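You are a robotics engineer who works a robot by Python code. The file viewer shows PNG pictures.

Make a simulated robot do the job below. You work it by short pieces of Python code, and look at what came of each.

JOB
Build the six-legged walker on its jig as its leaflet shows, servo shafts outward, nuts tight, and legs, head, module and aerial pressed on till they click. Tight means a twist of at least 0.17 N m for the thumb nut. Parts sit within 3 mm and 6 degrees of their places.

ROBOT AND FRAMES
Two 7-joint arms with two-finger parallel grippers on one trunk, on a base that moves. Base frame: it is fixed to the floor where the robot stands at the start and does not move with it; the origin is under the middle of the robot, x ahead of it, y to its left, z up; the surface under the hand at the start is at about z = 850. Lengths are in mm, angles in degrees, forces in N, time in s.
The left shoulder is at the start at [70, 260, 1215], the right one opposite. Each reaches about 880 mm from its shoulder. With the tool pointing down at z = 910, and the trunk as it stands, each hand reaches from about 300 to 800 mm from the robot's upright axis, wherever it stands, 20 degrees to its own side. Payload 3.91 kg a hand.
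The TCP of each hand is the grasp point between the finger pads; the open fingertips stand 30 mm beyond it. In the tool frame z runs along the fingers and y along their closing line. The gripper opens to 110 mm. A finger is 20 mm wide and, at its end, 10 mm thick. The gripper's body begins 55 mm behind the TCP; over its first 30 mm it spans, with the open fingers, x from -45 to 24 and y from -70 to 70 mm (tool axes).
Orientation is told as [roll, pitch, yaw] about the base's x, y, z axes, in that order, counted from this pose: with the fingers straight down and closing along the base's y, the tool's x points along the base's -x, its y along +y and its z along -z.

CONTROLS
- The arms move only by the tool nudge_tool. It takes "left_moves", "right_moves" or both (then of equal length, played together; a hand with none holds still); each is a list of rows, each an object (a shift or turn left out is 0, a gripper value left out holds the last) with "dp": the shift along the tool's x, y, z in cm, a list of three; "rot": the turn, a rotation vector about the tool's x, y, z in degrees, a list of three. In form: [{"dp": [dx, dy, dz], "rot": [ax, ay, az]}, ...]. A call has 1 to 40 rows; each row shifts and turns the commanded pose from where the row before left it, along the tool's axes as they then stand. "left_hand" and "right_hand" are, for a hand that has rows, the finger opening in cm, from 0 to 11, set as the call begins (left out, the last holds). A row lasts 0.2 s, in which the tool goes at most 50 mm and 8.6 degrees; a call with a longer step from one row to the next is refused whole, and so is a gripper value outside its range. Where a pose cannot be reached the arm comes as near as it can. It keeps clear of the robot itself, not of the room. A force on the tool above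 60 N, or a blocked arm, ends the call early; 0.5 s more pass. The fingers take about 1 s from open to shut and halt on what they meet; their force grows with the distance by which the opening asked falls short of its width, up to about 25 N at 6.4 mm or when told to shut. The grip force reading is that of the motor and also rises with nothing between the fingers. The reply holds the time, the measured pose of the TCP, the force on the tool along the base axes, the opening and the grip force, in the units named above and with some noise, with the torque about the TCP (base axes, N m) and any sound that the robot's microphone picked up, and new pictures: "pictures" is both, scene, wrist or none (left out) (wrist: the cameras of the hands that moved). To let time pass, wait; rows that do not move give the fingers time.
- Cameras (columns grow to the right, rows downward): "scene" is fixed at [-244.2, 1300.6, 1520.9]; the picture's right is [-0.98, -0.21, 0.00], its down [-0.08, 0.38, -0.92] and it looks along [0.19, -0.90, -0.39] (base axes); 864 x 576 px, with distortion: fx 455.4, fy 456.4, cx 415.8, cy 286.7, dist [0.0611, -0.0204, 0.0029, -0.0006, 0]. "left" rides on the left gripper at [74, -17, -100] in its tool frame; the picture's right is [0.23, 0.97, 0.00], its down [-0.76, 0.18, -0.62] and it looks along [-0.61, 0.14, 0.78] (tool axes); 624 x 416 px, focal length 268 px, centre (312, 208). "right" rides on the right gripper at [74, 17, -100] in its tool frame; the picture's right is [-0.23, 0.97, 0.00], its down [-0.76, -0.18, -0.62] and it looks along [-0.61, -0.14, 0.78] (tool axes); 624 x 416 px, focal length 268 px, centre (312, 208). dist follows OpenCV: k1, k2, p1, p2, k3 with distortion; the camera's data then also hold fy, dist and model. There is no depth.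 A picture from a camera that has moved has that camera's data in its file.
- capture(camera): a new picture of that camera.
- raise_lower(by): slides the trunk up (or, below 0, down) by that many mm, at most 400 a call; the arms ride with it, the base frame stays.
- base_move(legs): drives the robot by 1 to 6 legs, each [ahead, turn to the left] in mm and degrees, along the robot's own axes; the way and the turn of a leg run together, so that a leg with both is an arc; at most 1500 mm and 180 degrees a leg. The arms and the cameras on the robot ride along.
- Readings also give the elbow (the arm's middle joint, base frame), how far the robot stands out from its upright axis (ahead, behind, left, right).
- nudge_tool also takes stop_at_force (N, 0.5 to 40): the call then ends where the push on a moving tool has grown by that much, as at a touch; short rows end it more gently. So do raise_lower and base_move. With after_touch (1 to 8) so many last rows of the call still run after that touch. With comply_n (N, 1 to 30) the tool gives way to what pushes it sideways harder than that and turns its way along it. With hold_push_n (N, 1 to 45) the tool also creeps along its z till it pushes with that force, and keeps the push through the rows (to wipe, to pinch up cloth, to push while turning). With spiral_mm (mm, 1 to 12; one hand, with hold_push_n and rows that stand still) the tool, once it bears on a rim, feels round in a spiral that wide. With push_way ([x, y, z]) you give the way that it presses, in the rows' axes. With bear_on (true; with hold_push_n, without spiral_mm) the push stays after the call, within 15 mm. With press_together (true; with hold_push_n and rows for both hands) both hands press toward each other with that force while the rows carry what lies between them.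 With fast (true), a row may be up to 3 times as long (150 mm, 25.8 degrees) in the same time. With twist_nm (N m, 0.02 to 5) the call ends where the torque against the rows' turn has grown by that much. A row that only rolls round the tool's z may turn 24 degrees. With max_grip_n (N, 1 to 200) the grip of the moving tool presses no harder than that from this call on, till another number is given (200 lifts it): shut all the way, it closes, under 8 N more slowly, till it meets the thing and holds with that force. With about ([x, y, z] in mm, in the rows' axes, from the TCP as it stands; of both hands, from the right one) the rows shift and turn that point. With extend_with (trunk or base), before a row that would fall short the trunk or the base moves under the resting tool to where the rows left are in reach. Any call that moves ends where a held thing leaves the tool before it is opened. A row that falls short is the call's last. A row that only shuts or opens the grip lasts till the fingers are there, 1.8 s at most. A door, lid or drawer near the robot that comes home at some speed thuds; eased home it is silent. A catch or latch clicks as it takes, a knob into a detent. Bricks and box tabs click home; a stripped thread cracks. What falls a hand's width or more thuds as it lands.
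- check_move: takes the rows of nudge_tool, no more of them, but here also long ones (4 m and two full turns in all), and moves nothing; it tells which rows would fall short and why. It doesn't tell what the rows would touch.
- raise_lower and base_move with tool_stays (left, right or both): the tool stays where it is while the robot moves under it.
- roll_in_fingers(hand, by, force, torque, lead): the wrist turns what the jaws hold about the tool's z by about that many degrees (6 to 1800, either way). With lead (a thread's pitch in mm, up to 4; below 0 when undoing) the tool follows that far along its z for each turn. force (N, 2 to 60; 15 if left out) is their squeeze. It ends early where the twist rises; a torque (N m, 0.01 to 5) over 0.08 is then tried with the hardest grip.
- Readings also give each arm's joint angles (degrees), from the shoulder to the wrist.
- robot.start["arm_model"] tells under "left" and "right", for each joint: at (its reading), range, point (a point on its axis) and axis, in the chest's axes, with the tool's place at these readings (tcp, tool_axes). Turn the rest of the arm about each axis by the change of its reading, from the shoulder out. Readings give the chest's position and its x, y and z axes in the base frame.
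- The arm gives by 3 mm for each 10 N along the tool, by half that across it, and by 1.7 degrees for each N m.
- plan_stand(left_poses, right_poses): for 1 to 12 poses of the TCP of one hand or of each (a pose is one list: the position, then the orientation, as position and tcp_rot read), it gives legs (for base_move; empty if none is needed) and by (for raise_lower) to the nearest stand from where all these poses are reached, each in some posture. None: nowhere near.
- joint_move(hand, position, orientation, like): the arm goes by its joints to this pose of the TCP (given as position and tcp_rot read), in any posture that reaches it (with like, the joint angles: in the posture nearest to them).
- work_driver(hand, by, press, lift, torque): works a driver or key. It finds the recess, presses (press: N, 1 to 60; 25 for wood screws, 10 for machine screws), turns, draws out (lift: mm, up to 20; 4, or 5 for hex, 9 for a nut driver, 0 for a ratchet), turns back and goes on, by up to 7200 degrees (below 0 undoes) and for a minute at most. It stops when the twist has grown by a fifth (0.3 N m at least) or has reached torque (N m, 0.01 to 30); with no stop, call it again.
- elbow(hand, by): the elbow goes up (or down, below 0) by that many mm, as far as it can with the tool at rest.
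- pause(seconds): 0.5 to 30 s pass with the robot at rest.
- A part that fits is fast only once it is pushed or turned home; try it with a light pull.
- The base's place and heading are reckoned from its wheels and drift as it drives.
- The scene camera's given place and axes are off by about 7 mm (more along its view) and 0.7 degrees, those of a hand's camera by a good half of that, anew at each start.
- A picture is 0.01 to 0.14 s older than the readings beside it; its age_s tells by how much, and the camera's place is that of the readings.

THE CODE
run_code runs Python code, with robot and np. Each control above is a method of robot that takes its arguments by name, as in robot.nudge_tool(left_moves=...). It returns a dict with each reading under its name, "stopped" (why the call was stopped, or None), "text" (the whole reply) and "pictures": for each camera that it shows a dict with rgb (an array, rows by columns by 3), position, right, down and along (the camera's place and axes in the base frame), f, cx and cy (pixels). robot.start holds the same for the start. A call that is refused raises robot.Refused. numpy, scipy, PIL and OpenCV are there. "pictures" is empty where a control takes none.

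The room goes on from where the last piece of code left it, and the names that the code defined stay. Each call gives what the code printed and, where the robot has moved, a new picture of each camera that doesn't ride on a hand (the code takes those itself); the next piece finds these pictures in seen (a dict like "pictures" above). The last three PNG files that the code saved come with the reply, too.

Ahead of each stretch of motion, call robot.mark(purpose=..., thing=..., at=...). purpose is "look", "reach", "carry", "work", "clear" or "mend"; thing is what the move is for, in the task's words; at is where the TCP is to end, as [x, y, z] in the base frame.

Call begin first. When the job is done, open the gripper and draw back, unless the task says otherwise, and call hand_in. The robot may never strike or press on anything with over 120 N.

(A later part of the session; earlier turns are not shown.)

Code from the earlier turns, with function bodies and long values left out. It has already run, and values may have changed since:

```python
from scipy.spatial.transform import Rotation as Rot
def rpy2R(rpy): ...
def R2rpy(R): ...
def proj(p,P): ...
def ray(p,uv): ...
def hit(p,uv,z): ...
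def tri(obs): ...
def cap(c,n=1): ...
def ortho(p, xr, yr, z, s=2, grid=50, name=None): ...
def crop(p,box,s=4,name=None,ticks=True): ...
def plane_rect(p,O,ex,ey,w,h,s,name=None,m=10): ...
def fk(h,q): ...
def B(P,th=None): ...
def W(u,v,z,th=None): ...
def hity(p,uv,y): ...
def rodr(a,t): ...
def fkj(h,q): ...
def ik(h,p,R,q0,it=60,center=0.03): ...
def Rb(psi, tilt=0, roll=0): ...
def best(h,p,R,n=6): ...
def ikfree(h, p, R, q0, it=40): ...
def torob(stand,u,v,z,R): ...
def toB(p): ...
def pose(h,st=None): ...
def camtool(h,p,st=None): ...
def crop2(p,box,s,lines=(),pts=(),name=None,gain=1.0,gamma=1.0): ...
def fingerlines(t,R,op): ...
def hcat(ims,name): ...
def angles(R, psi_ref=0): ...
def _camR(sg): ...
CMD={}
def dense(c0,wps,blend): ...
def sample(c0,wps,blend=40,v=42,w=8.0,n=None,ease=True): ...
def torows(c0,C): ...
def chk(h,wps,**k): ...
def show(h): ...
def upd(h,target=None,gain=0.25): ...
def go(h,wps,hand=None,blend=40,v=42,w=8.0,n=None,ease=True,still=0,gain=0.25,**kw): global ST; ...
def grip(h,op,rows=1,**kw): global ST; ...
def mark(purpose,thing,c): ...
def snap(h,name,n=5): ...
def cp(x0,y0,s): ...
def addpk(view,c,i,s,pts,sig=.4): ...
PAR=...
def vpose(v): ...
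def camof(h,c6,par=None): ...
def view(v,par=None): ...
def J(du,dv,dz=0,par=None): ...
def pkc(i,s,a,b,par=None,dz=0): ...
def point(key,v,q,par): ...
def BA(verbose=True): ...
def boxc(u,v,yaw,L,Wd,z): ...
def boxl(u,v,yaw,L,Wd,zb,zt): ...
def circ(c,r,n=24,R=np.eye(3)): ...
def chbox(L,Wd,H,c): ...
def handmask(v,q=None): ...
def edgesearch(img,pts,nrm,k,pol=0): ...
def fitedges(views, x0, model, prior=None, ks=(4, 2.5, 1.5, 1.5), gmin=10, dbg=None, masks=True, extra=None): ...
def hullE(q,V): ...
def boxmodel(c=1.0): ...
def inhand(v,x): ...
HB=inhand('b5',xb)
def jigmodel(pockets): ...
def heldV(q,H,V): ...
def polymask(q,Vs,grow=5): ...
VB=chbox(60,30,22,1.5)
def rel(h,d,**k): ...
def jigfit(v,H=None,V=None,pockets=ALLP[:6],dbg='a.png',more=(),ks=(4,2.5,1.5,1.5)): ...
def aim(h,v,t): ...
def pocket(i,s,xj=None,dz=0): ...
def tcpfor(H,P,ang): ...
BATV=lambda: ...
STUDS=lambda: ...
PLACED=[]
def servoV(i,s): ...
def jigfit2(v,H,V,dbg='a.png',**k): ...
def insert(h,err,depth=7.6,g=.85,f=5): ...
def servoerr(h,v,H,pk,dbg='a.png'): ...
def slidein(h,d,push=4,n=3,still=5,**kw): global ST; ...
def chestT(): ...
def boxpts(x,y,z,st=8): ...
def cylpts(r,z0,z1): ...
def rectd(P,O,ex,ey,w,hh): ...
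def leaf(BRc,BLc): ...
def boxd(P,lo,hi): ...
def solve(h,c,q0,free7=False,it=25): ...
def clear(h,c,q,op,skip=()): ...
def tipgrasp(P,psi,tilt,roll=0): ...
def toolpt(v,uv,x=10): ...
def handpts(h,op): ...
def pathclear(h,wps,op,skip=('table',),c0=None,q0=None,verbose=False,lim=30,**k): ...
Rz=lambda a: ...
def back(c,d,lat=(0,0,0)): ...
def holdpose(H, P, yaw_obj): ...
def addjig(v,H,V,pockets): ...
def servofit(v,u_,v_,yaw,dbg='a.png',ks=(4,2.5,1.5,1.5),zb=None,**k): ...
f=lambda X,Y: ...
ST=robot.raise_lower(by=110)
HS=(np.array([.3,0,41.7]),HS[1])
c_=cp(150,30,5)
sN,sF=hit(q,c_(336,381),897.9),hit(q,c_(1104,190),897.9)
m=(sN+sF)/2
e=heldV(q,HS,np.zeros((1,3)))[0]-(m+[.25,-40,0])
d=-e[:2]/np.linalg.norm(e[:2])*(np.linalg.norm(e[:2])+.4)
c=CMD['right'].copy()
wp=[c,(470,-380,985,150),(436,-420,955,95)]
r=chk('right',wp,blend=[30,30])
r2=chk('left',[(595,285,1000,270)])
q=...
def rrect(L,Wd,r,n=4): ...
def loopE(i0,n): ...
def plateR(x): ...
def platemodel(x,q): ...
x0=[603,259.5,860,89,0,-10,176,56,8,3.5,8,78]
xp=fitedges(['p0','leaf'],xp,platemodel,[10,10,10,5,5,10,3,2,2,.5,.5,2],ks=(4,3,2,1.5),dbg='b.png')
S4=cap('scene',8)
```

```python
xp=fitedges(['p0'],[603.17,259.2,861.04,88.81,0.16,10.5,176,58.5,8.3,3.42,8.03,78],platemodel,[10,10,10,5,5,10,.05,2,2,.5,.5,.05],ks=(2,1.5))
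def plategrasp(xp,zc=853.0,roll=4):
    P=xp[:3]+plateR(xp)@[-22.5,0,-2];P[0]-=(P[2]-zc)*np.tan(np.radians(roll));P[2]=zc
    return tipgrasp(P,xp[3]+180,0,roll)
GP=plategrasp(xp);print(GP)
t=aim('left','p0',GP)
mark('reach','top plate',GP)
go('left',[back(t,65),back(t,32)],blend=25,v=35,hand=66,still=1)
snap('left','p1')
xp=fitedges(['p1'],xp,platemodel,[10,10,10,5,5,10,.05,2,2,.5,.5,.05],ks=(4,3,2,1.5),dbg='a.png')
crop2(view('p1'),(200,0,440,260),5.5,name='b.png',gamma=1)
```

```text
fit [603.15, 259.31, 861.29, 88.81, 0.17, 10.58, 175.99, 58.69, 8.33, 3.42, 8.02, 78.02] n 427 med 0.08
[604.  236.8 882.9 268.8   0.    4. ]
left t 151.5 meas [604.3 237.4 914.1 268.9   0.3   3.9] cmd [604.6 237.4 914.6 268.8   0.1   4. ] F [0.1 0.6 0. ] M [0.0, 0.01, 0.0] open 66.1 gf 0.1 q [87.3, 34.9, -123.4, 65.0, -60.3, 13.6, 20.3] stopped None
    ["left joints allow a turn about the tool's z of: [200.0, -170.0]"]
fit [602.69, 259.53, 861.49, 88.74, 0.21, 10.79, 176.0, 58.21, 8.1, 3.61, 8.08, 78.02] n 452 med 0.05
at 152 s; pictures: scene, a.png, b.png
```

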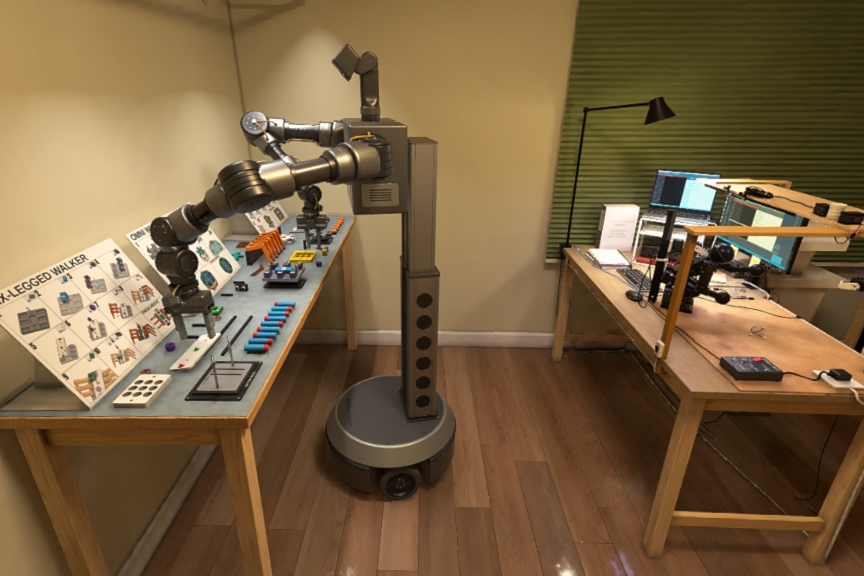

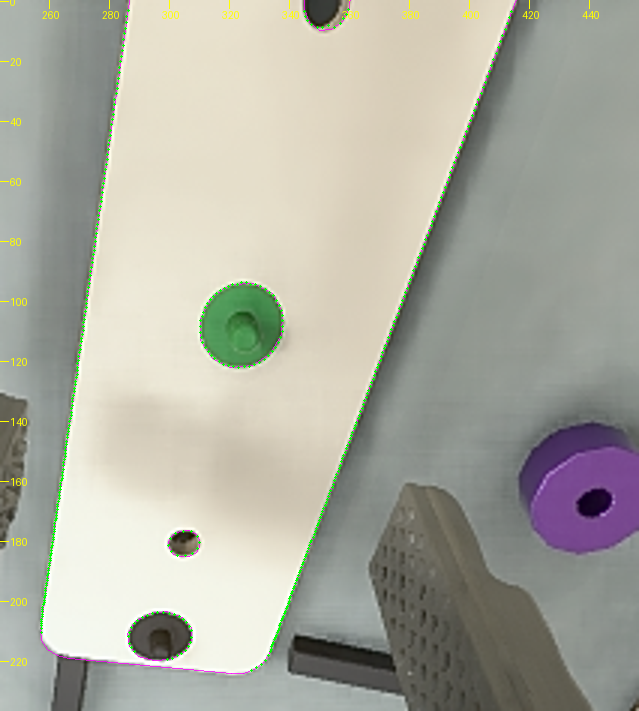

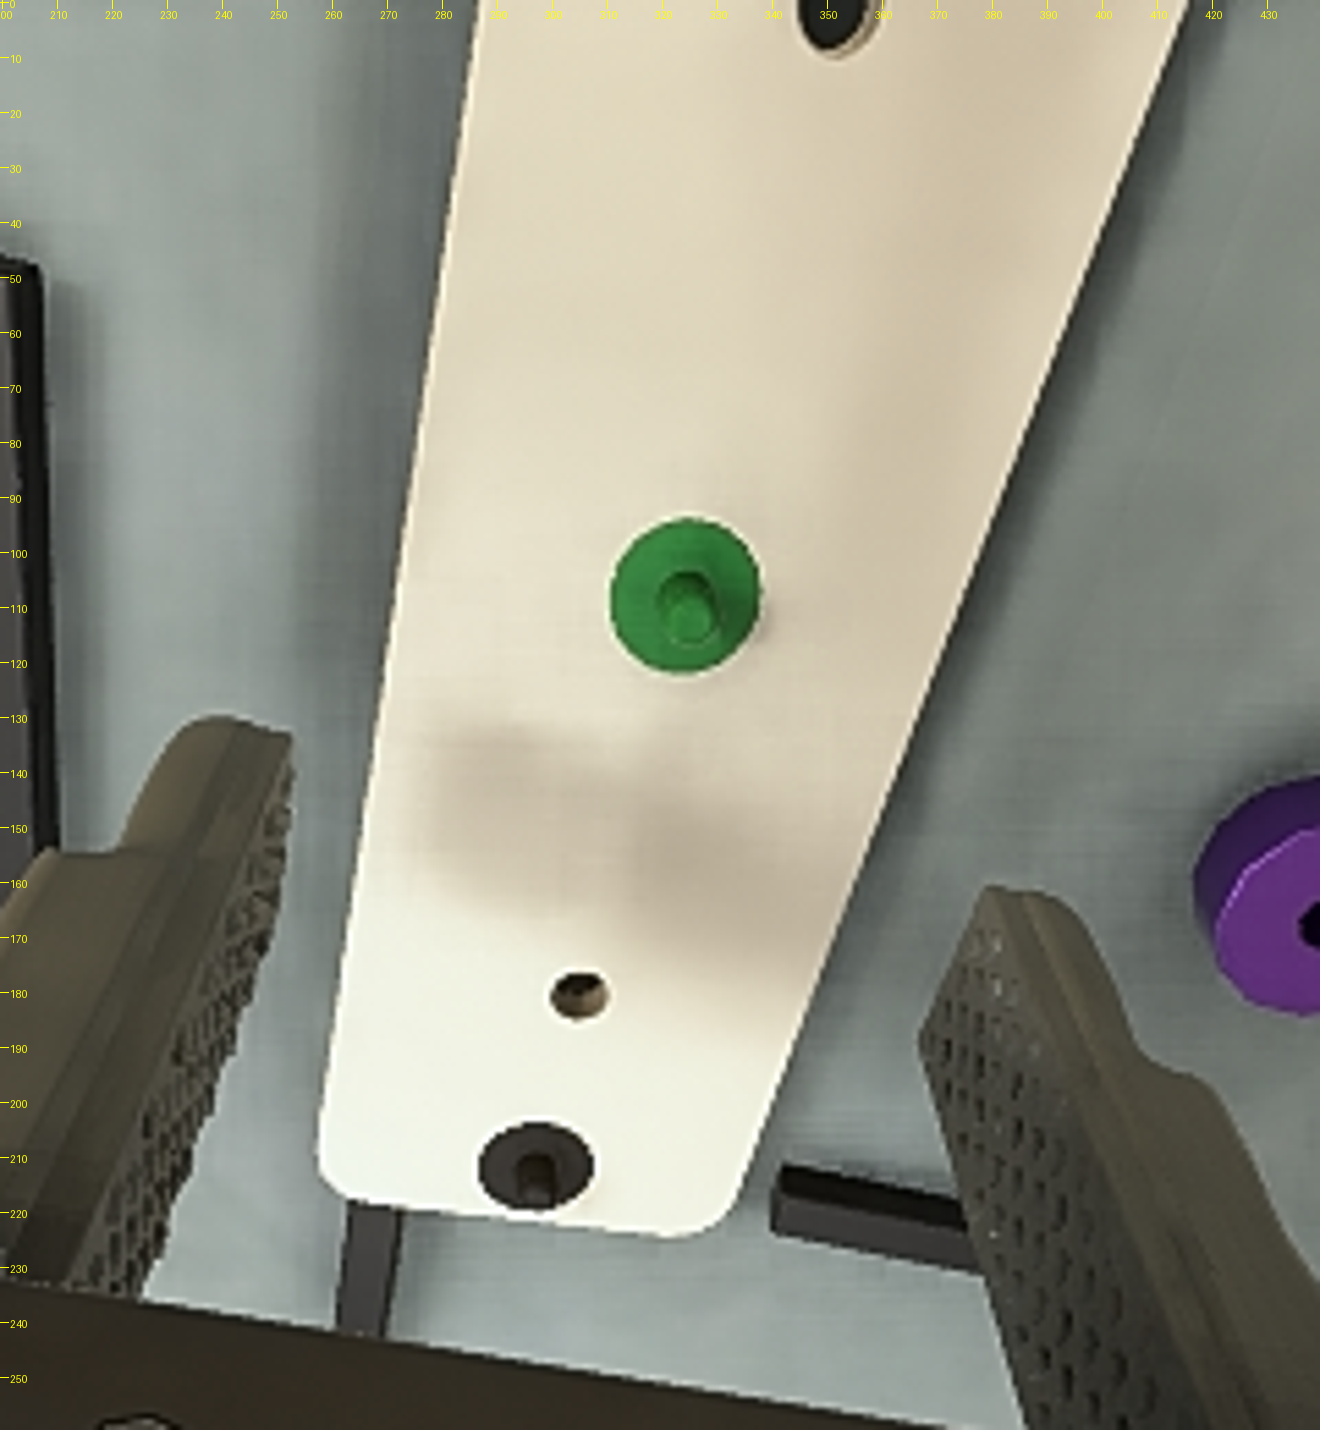

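```python
GP=plategrasp(xp,852.6);t=aim('left','p1',GP);t[:2]=CMD['left'][:2]+ (t[:2]-CMD['left'][:2])
go('left',[back(t,18),t],blend=6,v=4,stop_at_force=3,still=1)
snap('left','p2');q=view('p2')
xp=fitedges(['p2'],xp,platemodel,[10,10,10,5,5,10,.05,.3,.3,.1,.1,.05],ks=(4,3,2,1.5),dbg='a.png')
def plateH(v,x):
    c6=view(v)['c6'];R=Rb(*c6[3:]);H=(R.T@(x[:3]-c6[:3]),R.T@plateR(x));print('plate in hand',np.round(H[0],2).tolist(),np.round(Rot.from_matrix(H[1]@np.diag([1,-1,-1])).as_euler('xyz',degrees=True),2).tolist());return H
HP=plateH('p2',xp)
crop2(q,(200,80,440,260),6,name='b.png',gamma=1)
```

```text
left t 154.1 meas [603.9 237.1 882.9 268.9  -0.2   3.9] cmd [603.2 237.4 882.7 268.8  -0.1   4. ] F [0.  0.  1.2] M [-0.05, -0.0, -0.03] open 66.1 gf 0.2 q [83.4, 33.3, -123.6, 61.1, -57.8, 13.0, 19.4] stopped None
    ["left joints allow a turn about the tool's z of: [200.0, -170.0]"]
fit [603.12, 258.64, 861.61, 88.77, 0.11, 10.21, 176.0, 58.05, 8.1, 3.62, 8.12, 78.02] n 442 med 0.06
plate in hand [21.75, 0.31, 21.45] [6.32, -0.3, 0.11]
at 154 s; pictures: scene, a.png, b.png
```

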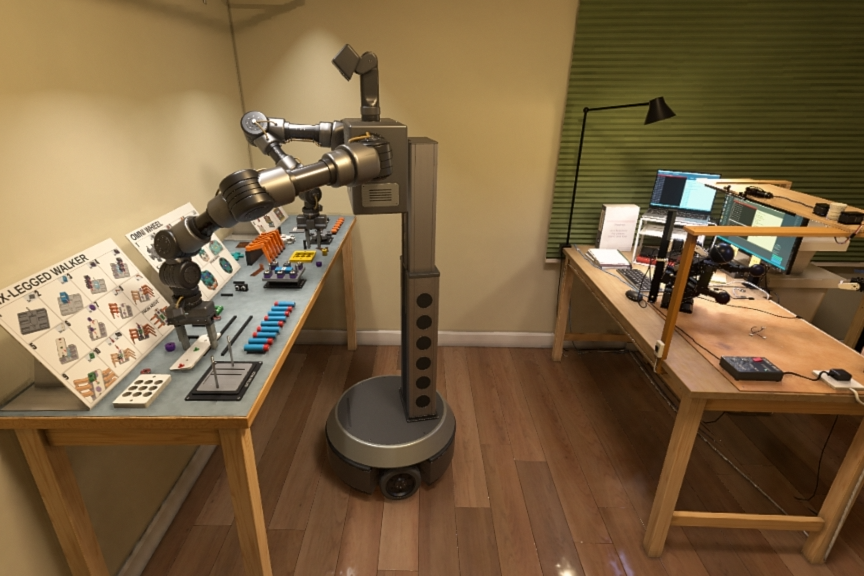

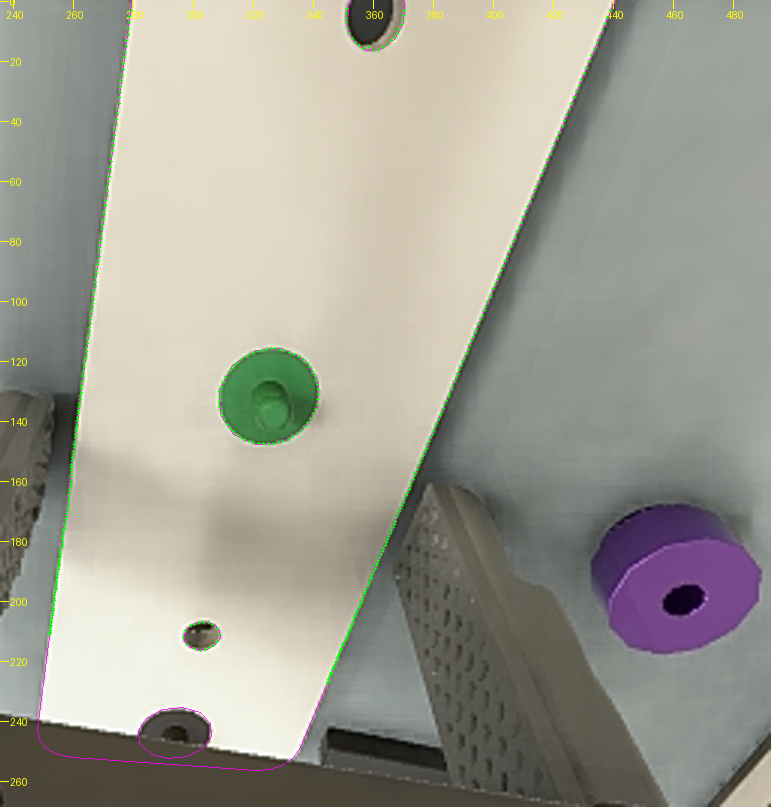

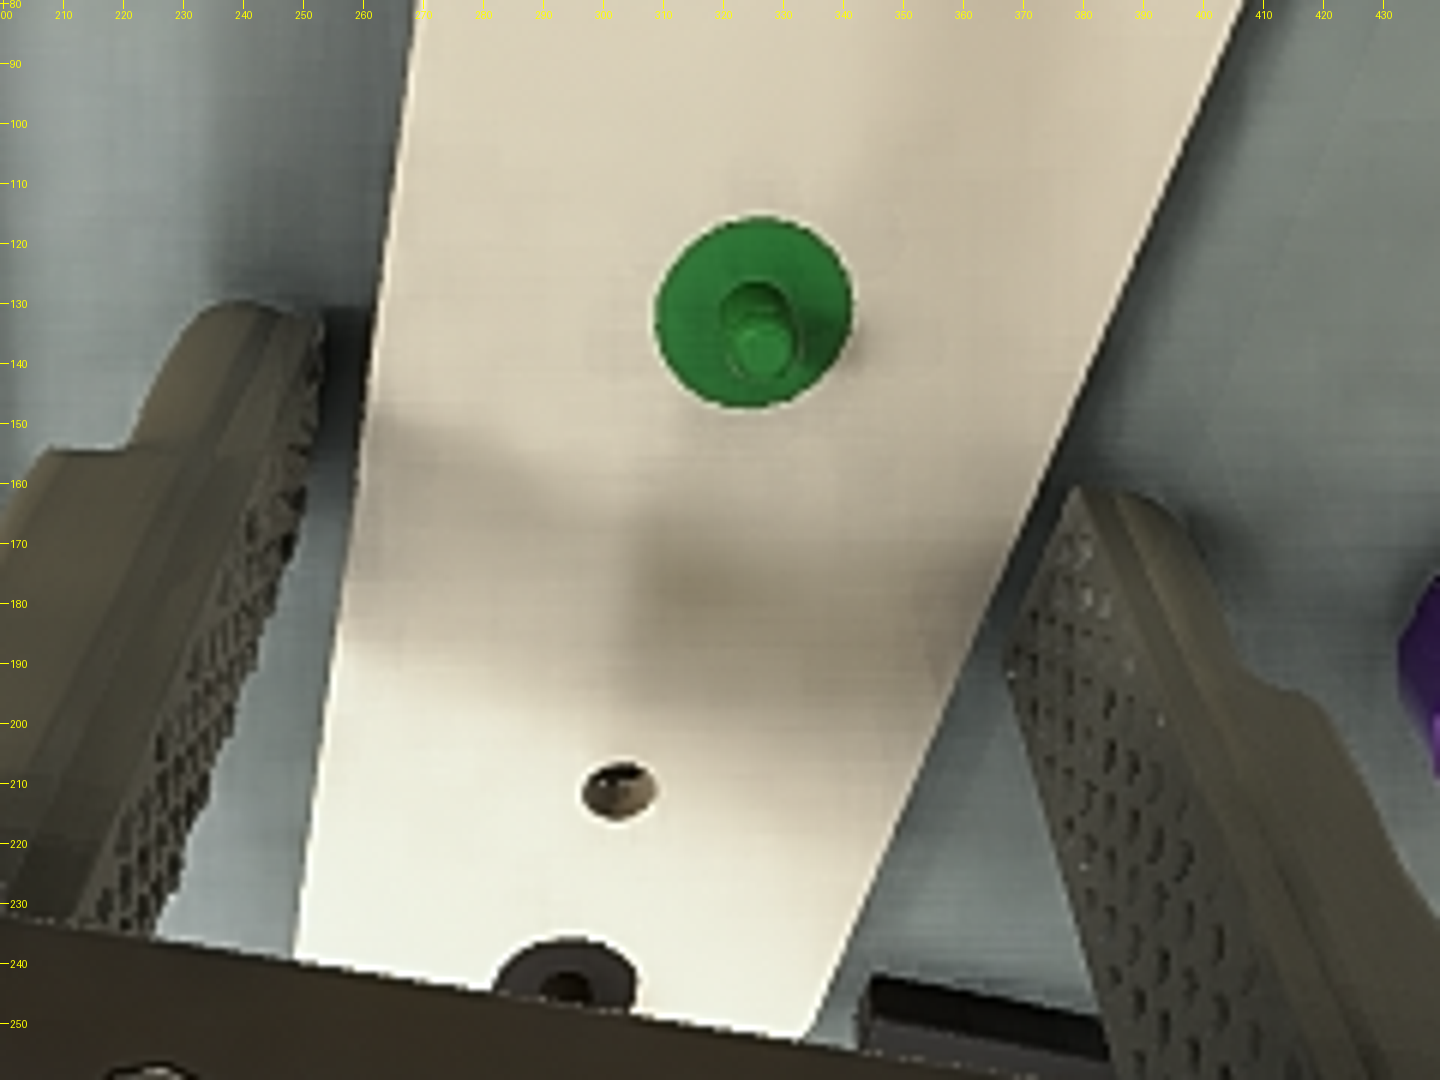

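```python
def platefit(v,H,dbg='a.png',ks=(4,3,2,1.5),**k):
    c6=view(v)['c6'];R=Rb(*c6[3:]);e=Rot.from_matrix(R@H[1]).as_euler('ZYX',degrees=True)
    x=fitedges([v],np.r_[c6[:3]+R@H[0],e,176,58.05,8.1,3.6,8.08,78],platemodel,[10,10,10,5,5,10,.02,.05,.1,.1,.1,.02],ks=ks,dbg=dbg,**k);return x,plateH(v,x)
grip('left',0)
snap('left','p3');xp,HP=platefit('p3',HP)
if 54<ST['left_opening']<60:
    mark('carry','top plate',(480,-222.5,945))
    c=CMD['left'].copy();a=c+[0,0,18,0,0,0];b=c+[-8,-25,75,-4,0,-10.2]
    go('left',[a,b],blend=12,v=25)
    snap('left','p4');xp,HP=platefit('p4',HP,'b.png')
```

```text
left t 155.3 meas [603.9 236.7 882.9 268.9  -0.2   3.9] cmd [603.2 237.4 882.7 268.8  -0.1   4. ] F [-1.3 -0.4  1.1] M [0.02, 0.05, -0.02] open 57.3 gf 25.1 q [83.4, 33.3, -123.6, 61.1, -57.8, 13.0, 19.4] stopped None
    ["left joints allow a turn about the tool's z of: [200.0, -170.0]"]
fit [602.98, 258.29, 861.68, 88.82, 0.19, 10.06, 176.0, 58.06, 8.1, 3.62, 8.11, 78.0] n 350 med 0.06
plate in hand [21.64, 0.23, 21.35] [6.15, -0.38, 0.07]
left t 157.0 meas [595.5 211.8 957.6 264.7  -0.   -6.2] cmd [595.3 212.2 957.7 264.8  -0.1  -6.2] F [ 0.3 -0.4 -0.6] M [0.02, -0.01, -0.02] open 57.3 gf 25.2 q [92.3, 44.5, -119.7, 86.3, -56.4, 0.7, 25.0] stopped None
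    ["left joints allow a turn about the tool's z of: [200.0, -150.0]"]
fit [600.55, 233.06, 936.04, 84.65, 0.3, -0.09, 176.0, 58.04, 8.1, 3.63, 8.13, 78.0] n 351 med 0.08
plate in hand [21.59, 0.26, 21.5] [6.15, -0.33, 0.04]
at 157 s; pictures: scene, a.png, b.png
```

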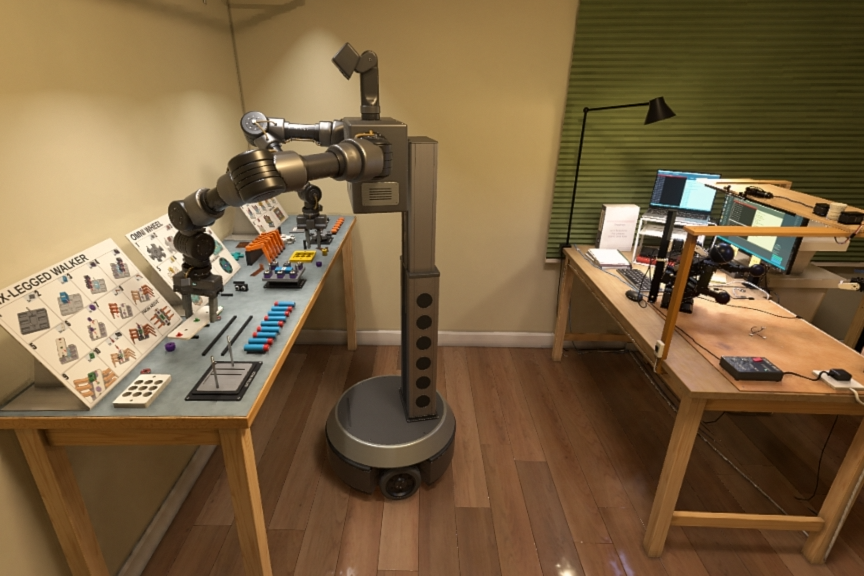

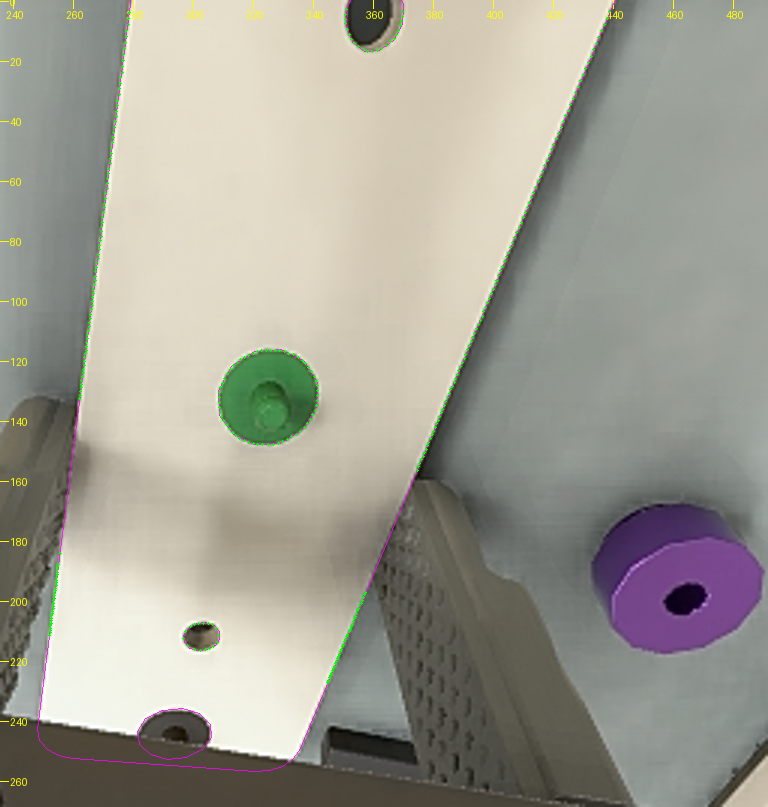

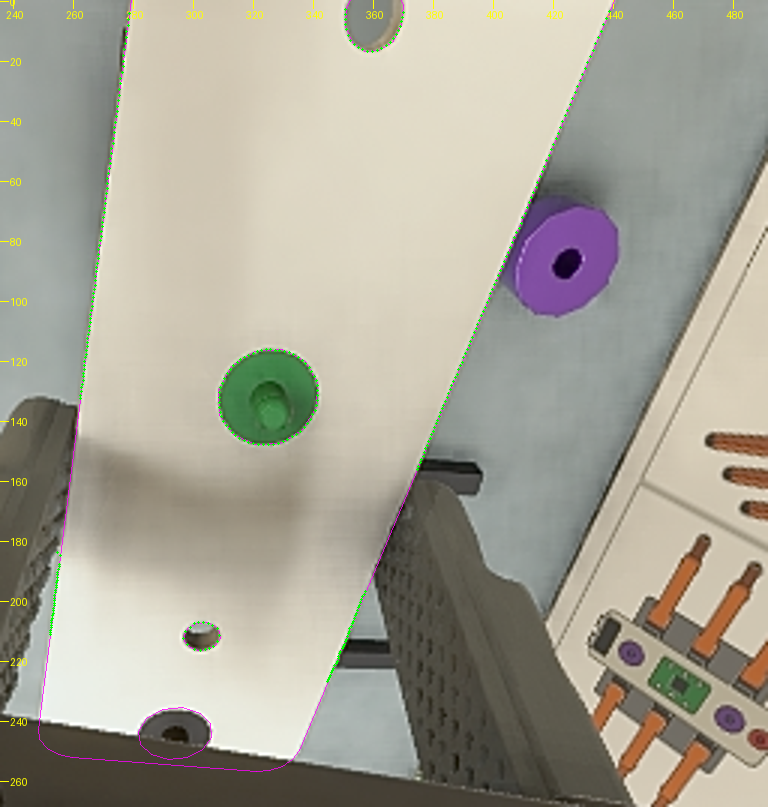

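```python
PAR['jig']=np.array([502.3,-222.6,897.1,0.33])
PSI_REF=180
T=holdpose(HP,J(0,0,34.5+6+4),.33);print(T)
a=T.copy();a[2]+=25
wp=[(540,-40,995,200,T[4],T[5]),a,T];bl=[60,14]
r=chk('left',wp,blend=bl,v=36,w=7)
if 'short' not in r['text']:
    mark('carry','top plate',T-[0,0,19,0,0,0])
    go('left',wp,blend=bl,v=36,w=7,still=2)
    snap('left','p5');q=view('p5');xp,HP=platefit('p5',HP,'b.png')
    L=[circ(J(50*k,0,34.5),3) for k in(-1,1)]+[circ(J(45*i,48.5*s,19.2),7.5) for i in(-1,0,1) for s in(-1,1)]+[[J(*p_) for p_ in[(62.5,61),(62.5,-61),(-62.5,-61),(-62.5,61),(62.5,61)]]]
    crop2(q,(150,0,520,260),4.2,L,name='a.png')
```

```text
[ 480.6 -220.2  962.8  180.4   -0.3   -6.1]
18 every row is in reach
left t 161.2 meas [ 479.6 -219.4  962.   180.5   -0.3   -6.3] cmd [ 480.3 -220.   962.6  180.4   -0.3   -6.2] F [-0.1 -0.4 -0.5] M [-0.02, -0.03, 0.01] open 57.3 gf 24.7 q [90.7, -2.4, -115.7, 112.8, -59.7, -10.6, 10.4] stopped None
    ["left joints allow a turn about the tool's z of: [190.0, -160.0]"]
fit [501.96, -221.63, 941.67, 0.27, 0.29, 0.06, 176.0, 58.06, 8.1, 3.67, 8.12, 78.0] n 317 med 0.07
plate in hand [21.71, 0.21, 21.2] [6.32, -0.62, 0.14]
at 161 s; pictures: scene, b.png, a.png
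```

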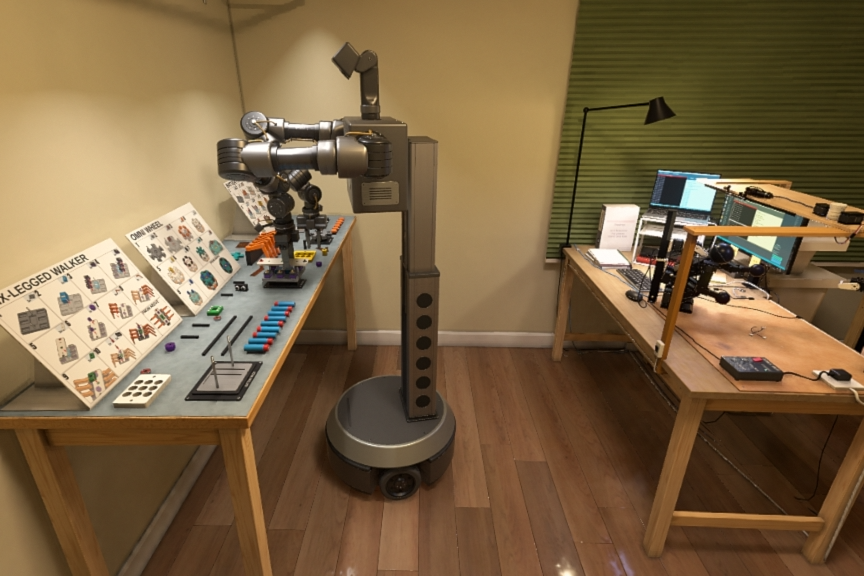

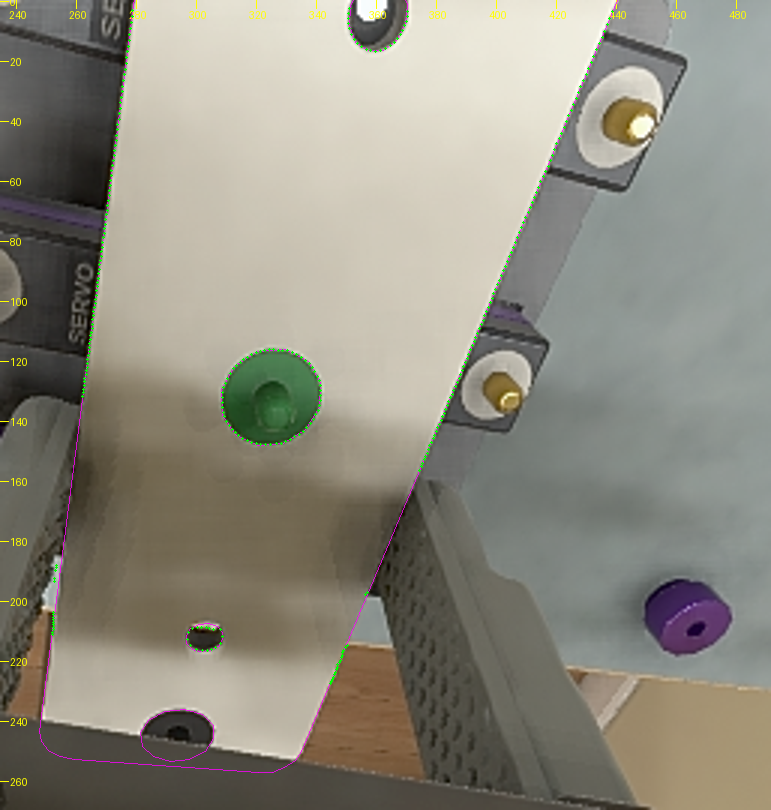

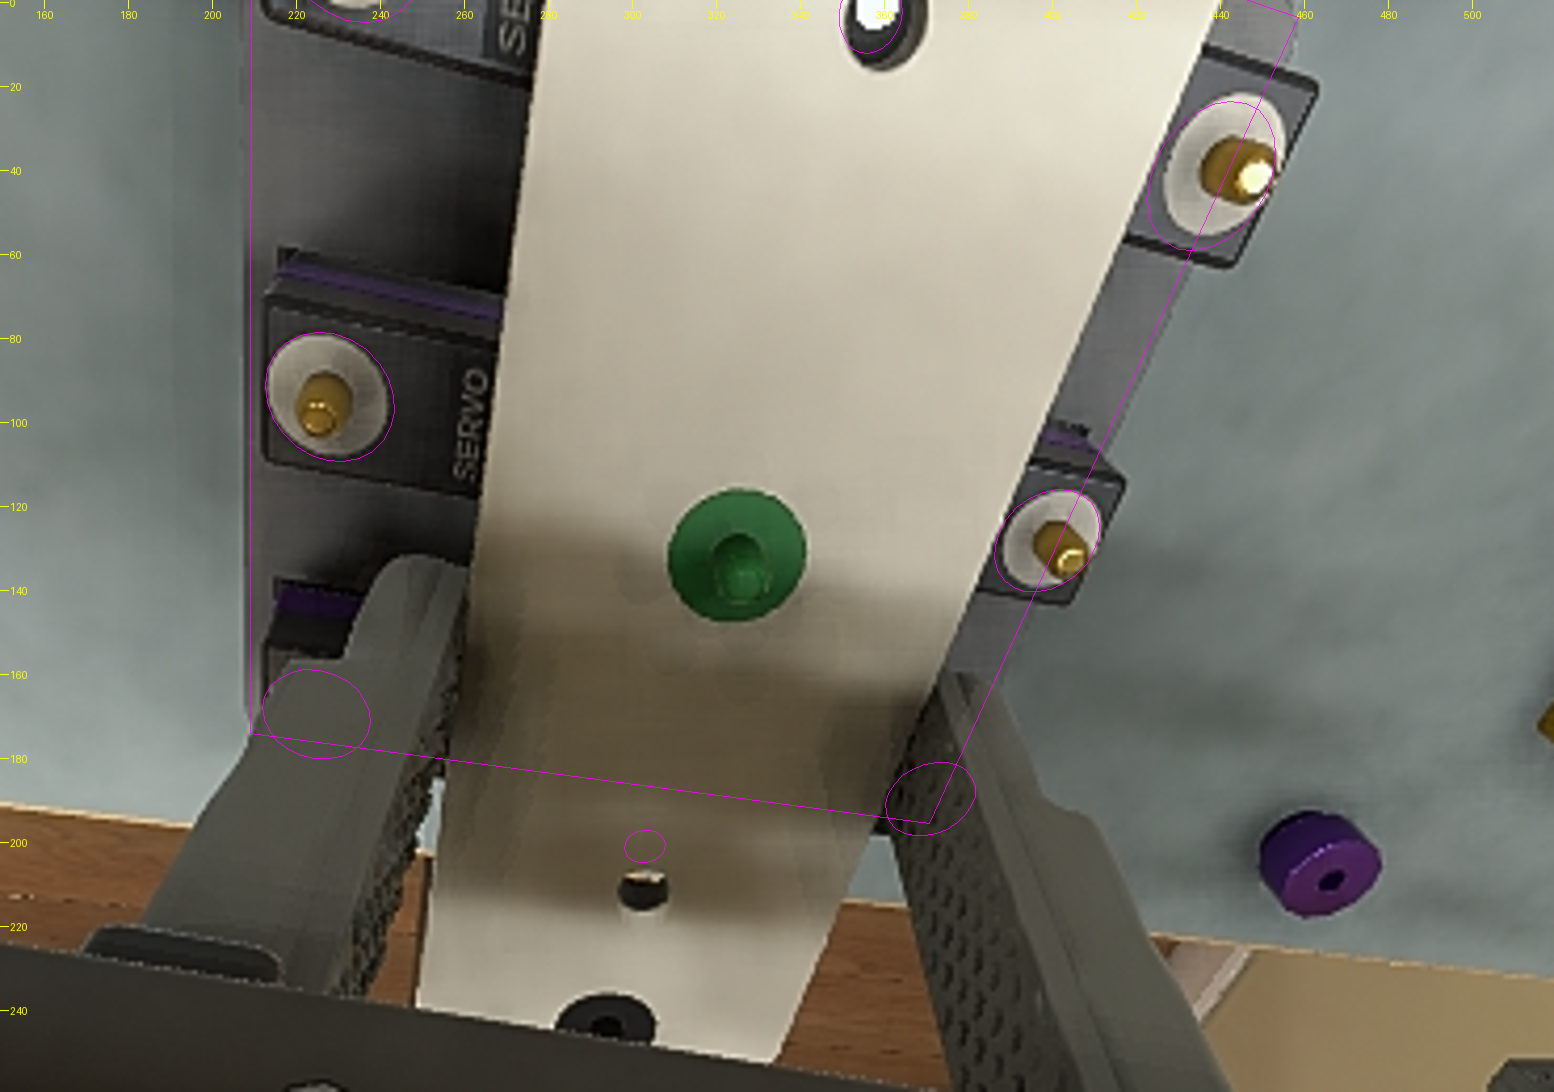

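```python
def chassismodel(x,q):
    O=rrect(x[4],x[5],6,1);V=O@Rz(x[3]).T+x[:3]
    return V,(None if q is None else loopE(0,len(O))[1::2])
for v in['b6','b9','L1','s1d']:
    xj=jigfit(v,None,None,[(1,1),(1,-1),(0,1),(0,-1)] if v[0]!='s' else [(1,1),(0,1)],None)
    fitedges([v],np.r_[xj,126,124],chassismodel,[.05,.05,.01,.01,3,3],gmin=3,ks=(3,2,1.5),extra=lambda v,q:polymask(q,[heldV(q,HB,VB)]) if v[0]=='b' else np.zeros((416,624),bool))
g=q['rgb'][0:20,345:375].astype(float).min(2);print((g[:12,4:22]).astype(int))
crop2(q,(335,0,385,30),24,[circ(J(50,0,34.5),2.3)],name='a.png')
```

```text
fit [502.62, -222.66, 897.37, 0.35] n 432 med 0.12
fit [502.65, -222.62, 897.37, 0.26, 126.81, 123.53] n 321 med 0.11
fit [502.6, -222.67, 897.26, 0.38] n 449 med 0.11
fit [502.6, -222.61, 897.26, 0.38, 127.18, 123.56] n 348 med 0.09
fit [502.22, -222.61, 898.4, 0.3] n 158 med 0.08
fit [502.2, -224.4, 898.4, 0.3, 125.54, 119.65] n 194 med 0.11
fit [502.63, -222.76, 897.34, 0.47] n 251 med 0.08
fit [502.69, -222.76, 897.34, 0.47, 126.0, 124.1] n 317 med 0.11
[[211 221 231  81  46 255 247 245 246 246 245 245 245 247 254  66  42  47]
 [211 224 180  36  47 254 247 245 246 245 246 245 246 247 254  63  41  38]
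 [208 225 145  40  49 254 247 245 245 246 245 246 246 250 255  71  42  39]
 [211 223 103  42  49 254 247 245 245 245 245 245 247 253  60  60  37  43]
 [211 214  77  45  56 255 251 246 245 245 245 246 251 255  59  48  37  40]
 [210 209  69  50  50  62 254 251 247 247 250 253 255  63  55  45  38  49]
 [208 207  99  48  61  47  61 255 254 254 255  58  57  50  41  44  35  68]
 [207 209  79  45  61  62  48  55  48  49  55  48  65  49  42  42  28  82]
 [206 208  98  56  71  62  64  61  59  59  61  58  52  45  41  34  41  77]
 [203 214 132  33  53  64  58  67  60  58  46  46  45  42  36  30  83  73]
 [201 217 172  30  47  51  50  53  50  50  45  42  42  38  27  56  80  70]
 [200 207 191  96  38  49  47  46  47  46  43  41  38  30  39  84  79  65]]
at 161 s; pictures: a.png
```

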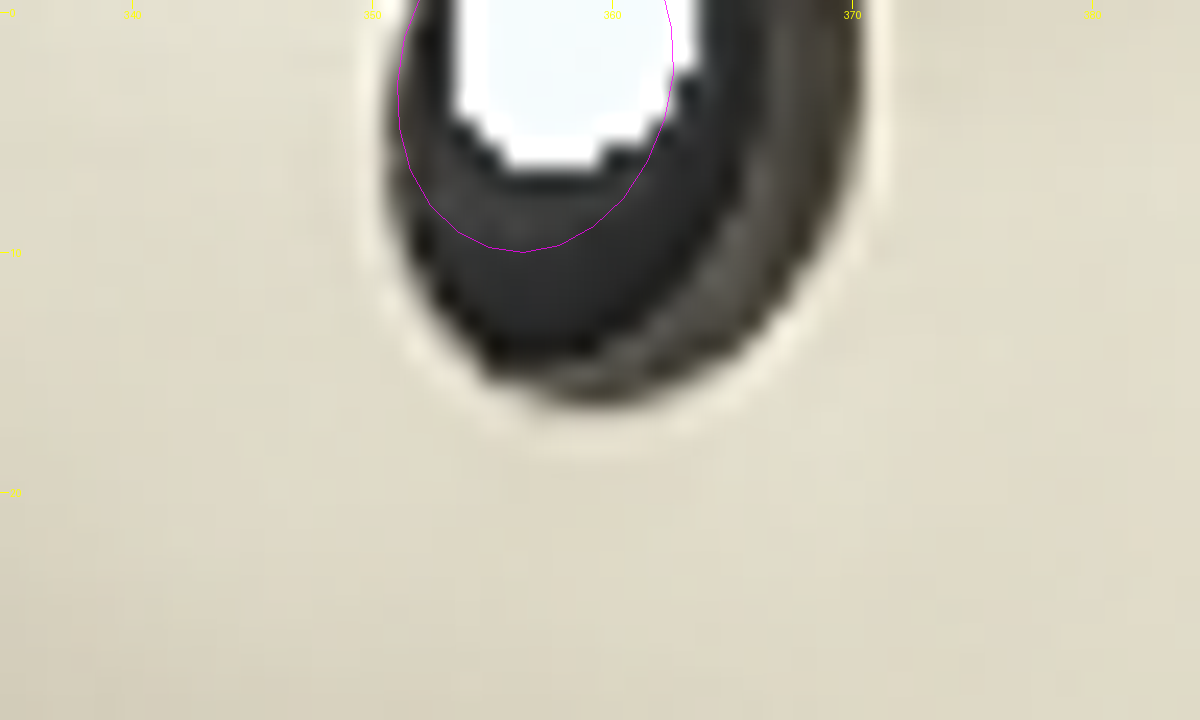

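```python
np.set_printoptions(precision=2)
sF=hit(q,(358.5,.4),931.6);print('stud',sF,'hole',xp[:3]+plateR(xp)@[50,0,-6])
PV=lambda q:heldV(q,HP,np.vstack([rrect(180,60,8),rrect(180,60,8)+[0,0,-6]]))
xc=fitedges(['p5'],np.r_[PAR['jig'],126.5,123.7],chassismodel,[3,3,.05,1,.05,.05],gmin=3,ks=(3,2,1.5),extra=lambda v,q:polymask(q,[PV(q)]+[servoV(*p) for p in PLACED]),dbg='a.png')
print(q['c6'],CMD['left'])
np.set_printoptions(precision=1)
```

```text
stud [ 553.16 -222.71  931.6 ] hole [ 551.92 -221.39  935.42]
fit [502.3, -222.89, 897.1, 0.45, 126.5, 124.45] n 141 med 0.08
[ 480.11 -219.28  962.61  180.48   -0.31   -6.26] [ 480.32 -219.99  962.62  180.43   -0.32   -6.18]
at 161 s; pictures: a.png
```

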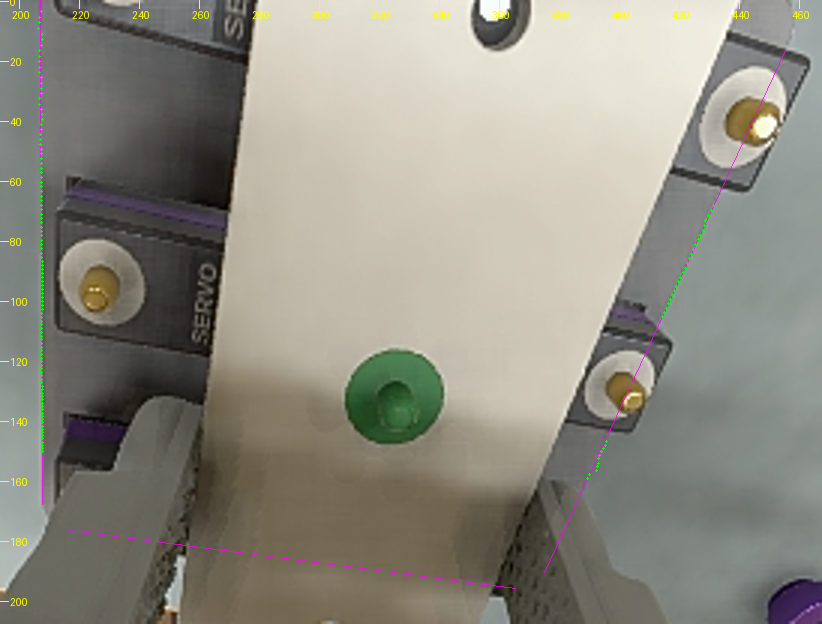

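```python
c=CMD['left'].copy();a=c+[1.0,-1.0,-.8,.1,0,0];b=a.copy();b[2]=c[2]-20.3
go('left',[a,b],blend=.3,v=2.6,stop_at_force=5,still=1,gain=0)
snap('left','p6');q=view('p6');xp,HP=platefit('p6',HP,None)
crop2(q,(150,0,520,260),4.2,name='a.png')
```

```text
left t 163.8 meas [ 482.4 -221.1  946.8  180.5   -0.4   -6.3] cmd [ 482.4 -221.1  946.8  180.5   -0.4   -6.3] F [-0.4 -0.5  0.6] M [-0.01, -0.03, 0.04] open 57.3 gf 25.0 q [88.6, -2.9, -116.8, 110.5, -59.0, -11.7, 8.5] stopped stopped in row 10 (left hand): the force on the tool changed by as much as was asked; the commanded pose now lies on the row's line, as far along as the tool got
    ["left joints allow a turn about the tool's z of: [190.0, -170.0]", "stopped in row 10 (left hand): the force on the tool changed by as much as was asked; the commanded pose now lies on the row's line, as far along as the tool got"]
fit [504.57, -223.64, 925.93, 0.2, 0.37, 0.64, 176.0, 58.06, 8.1, 4.14, 8.11, 78.0] n 323 med 0.07
plate in hand [21.87, 0.23, 20.79] [6.92, -0.79, 0.21]
at 164 s; pictures: scene, a.png
```

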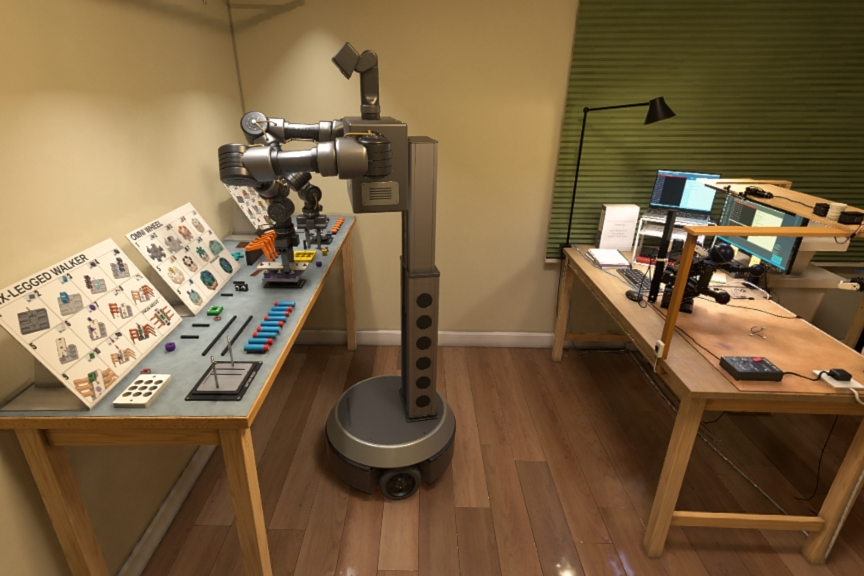

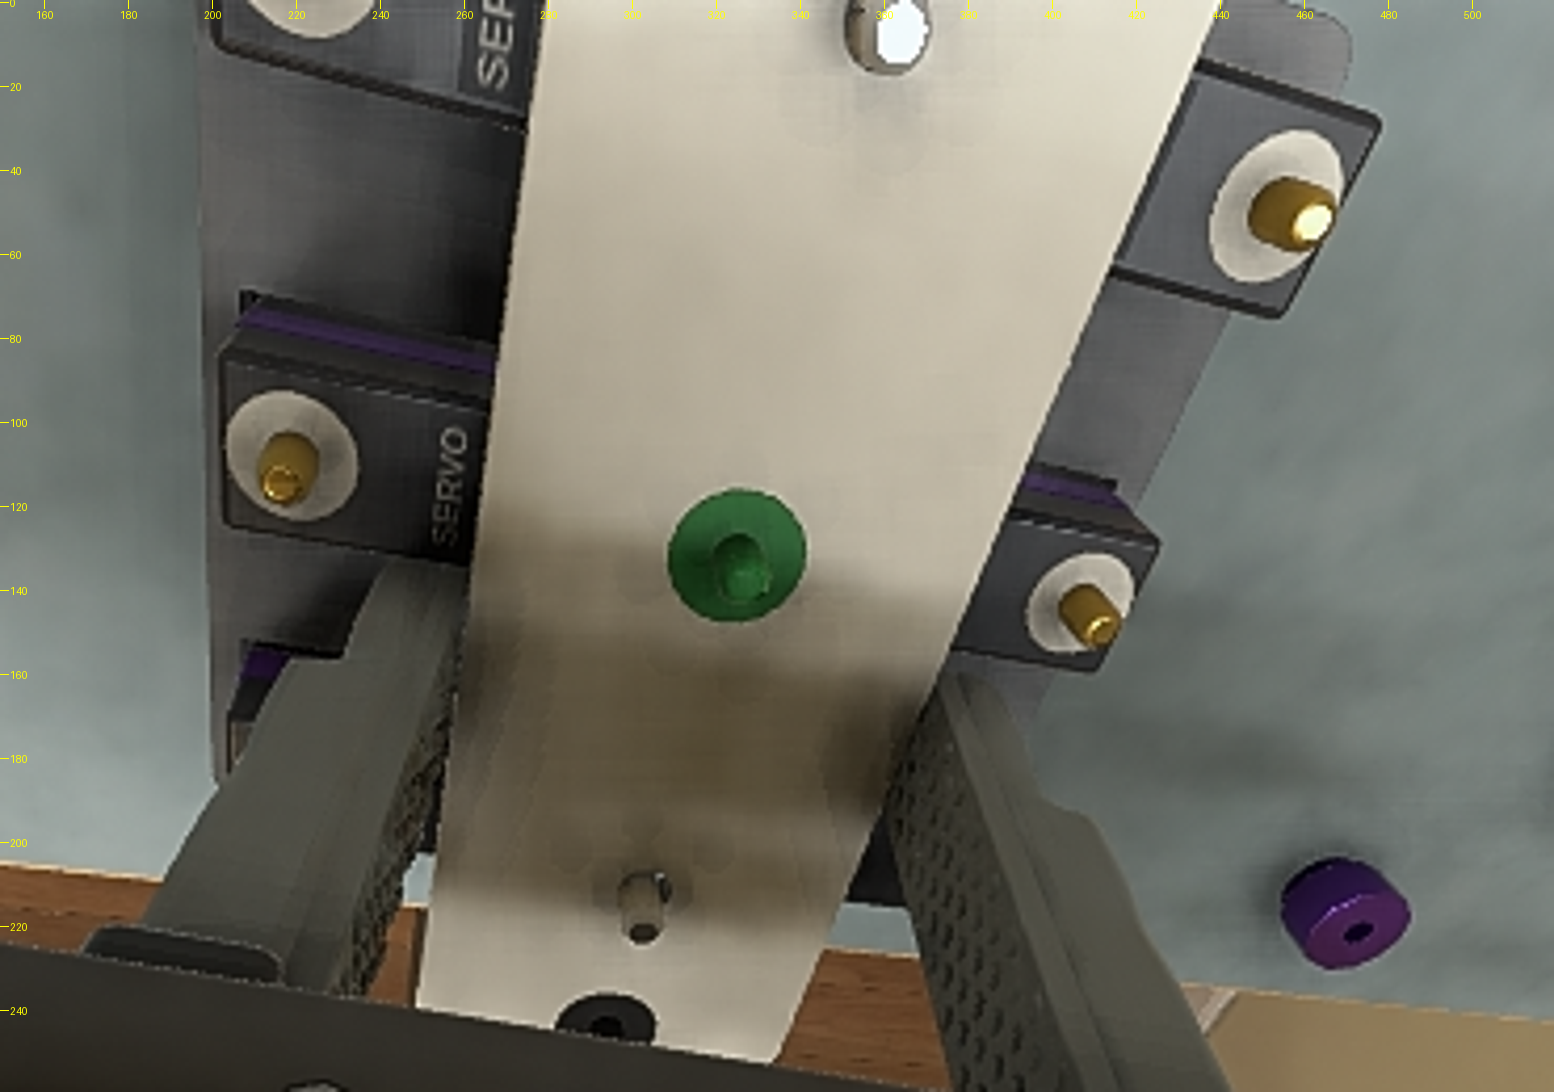

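```python
c_=cp(150,0,4.2);hn=xp[:3]+plateR(xp)@[-50,0,0];print('hole near',hn)
for z in(930,932,934,936):print(z,hit(q,c_(643,933),z),hit(q,c_(902,30),z))
for z in(914,916,918,920):
    a_,b_,c2=hit(q,c_(292,456),z),hit(q,c_(1081,602),z),hit(q,c_(1276,206),z);print(z,a_,b_,c2,np.linalg.norm(a_-b_),np.linalg.norm(b_-c2))
hcat([crop2(q,(270,190,340,250),12,gamma=.7),crop2(q,(210,110,280,170),10,gamma=.6)],'a.png')
S5=cap('scene',10);crop(S5,(250,245,320,295),18,'b.png')
pr=snap('right','nb1');crop2(view('nb1'),(150,150,450,290),5,name='c.png',gamma=.7)
```

```text
hole near [ 454.6 -223.8  926.3]
930 [ 450.8 -224.3  930. ] [ 554.1 -223.7  930. ]
932 [ 452.5 -223.7  932. ] [ 554.  -223.1  932. ]
934 [ 454.3 -223.1  934. ] [ 554.  -222.6  934. ]
936 [ 456.  -222.6  936. ] [ 553.9 -222.   936. ]
914 [ 501.9 -173.8  914. ] [ 502.8 -273.7  914. ] [ 549.6 -273.7  914. ] 99.94406208208605 46.850504590561435
916 [ 502.7 -174.1  916. ] [ 503.5 -272.5  916. ] [ 549.7 -272.5  916. ] 98.424318713117 46.138098648666976
918 [ 503.5 -174.3  918. ] [ 504.3 -271.2  918. ] [ 549.7 -271.2  918. ] 96.90457534414803 45.42569270677234
920 [ 504.2 -174.6  920. ] [ 505. -270.  920.] [ 549.7 -270.   920. ] 95.38483197517895 44.71328676487771
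at 164 s; pictures: a.png, b.png, c.png
```

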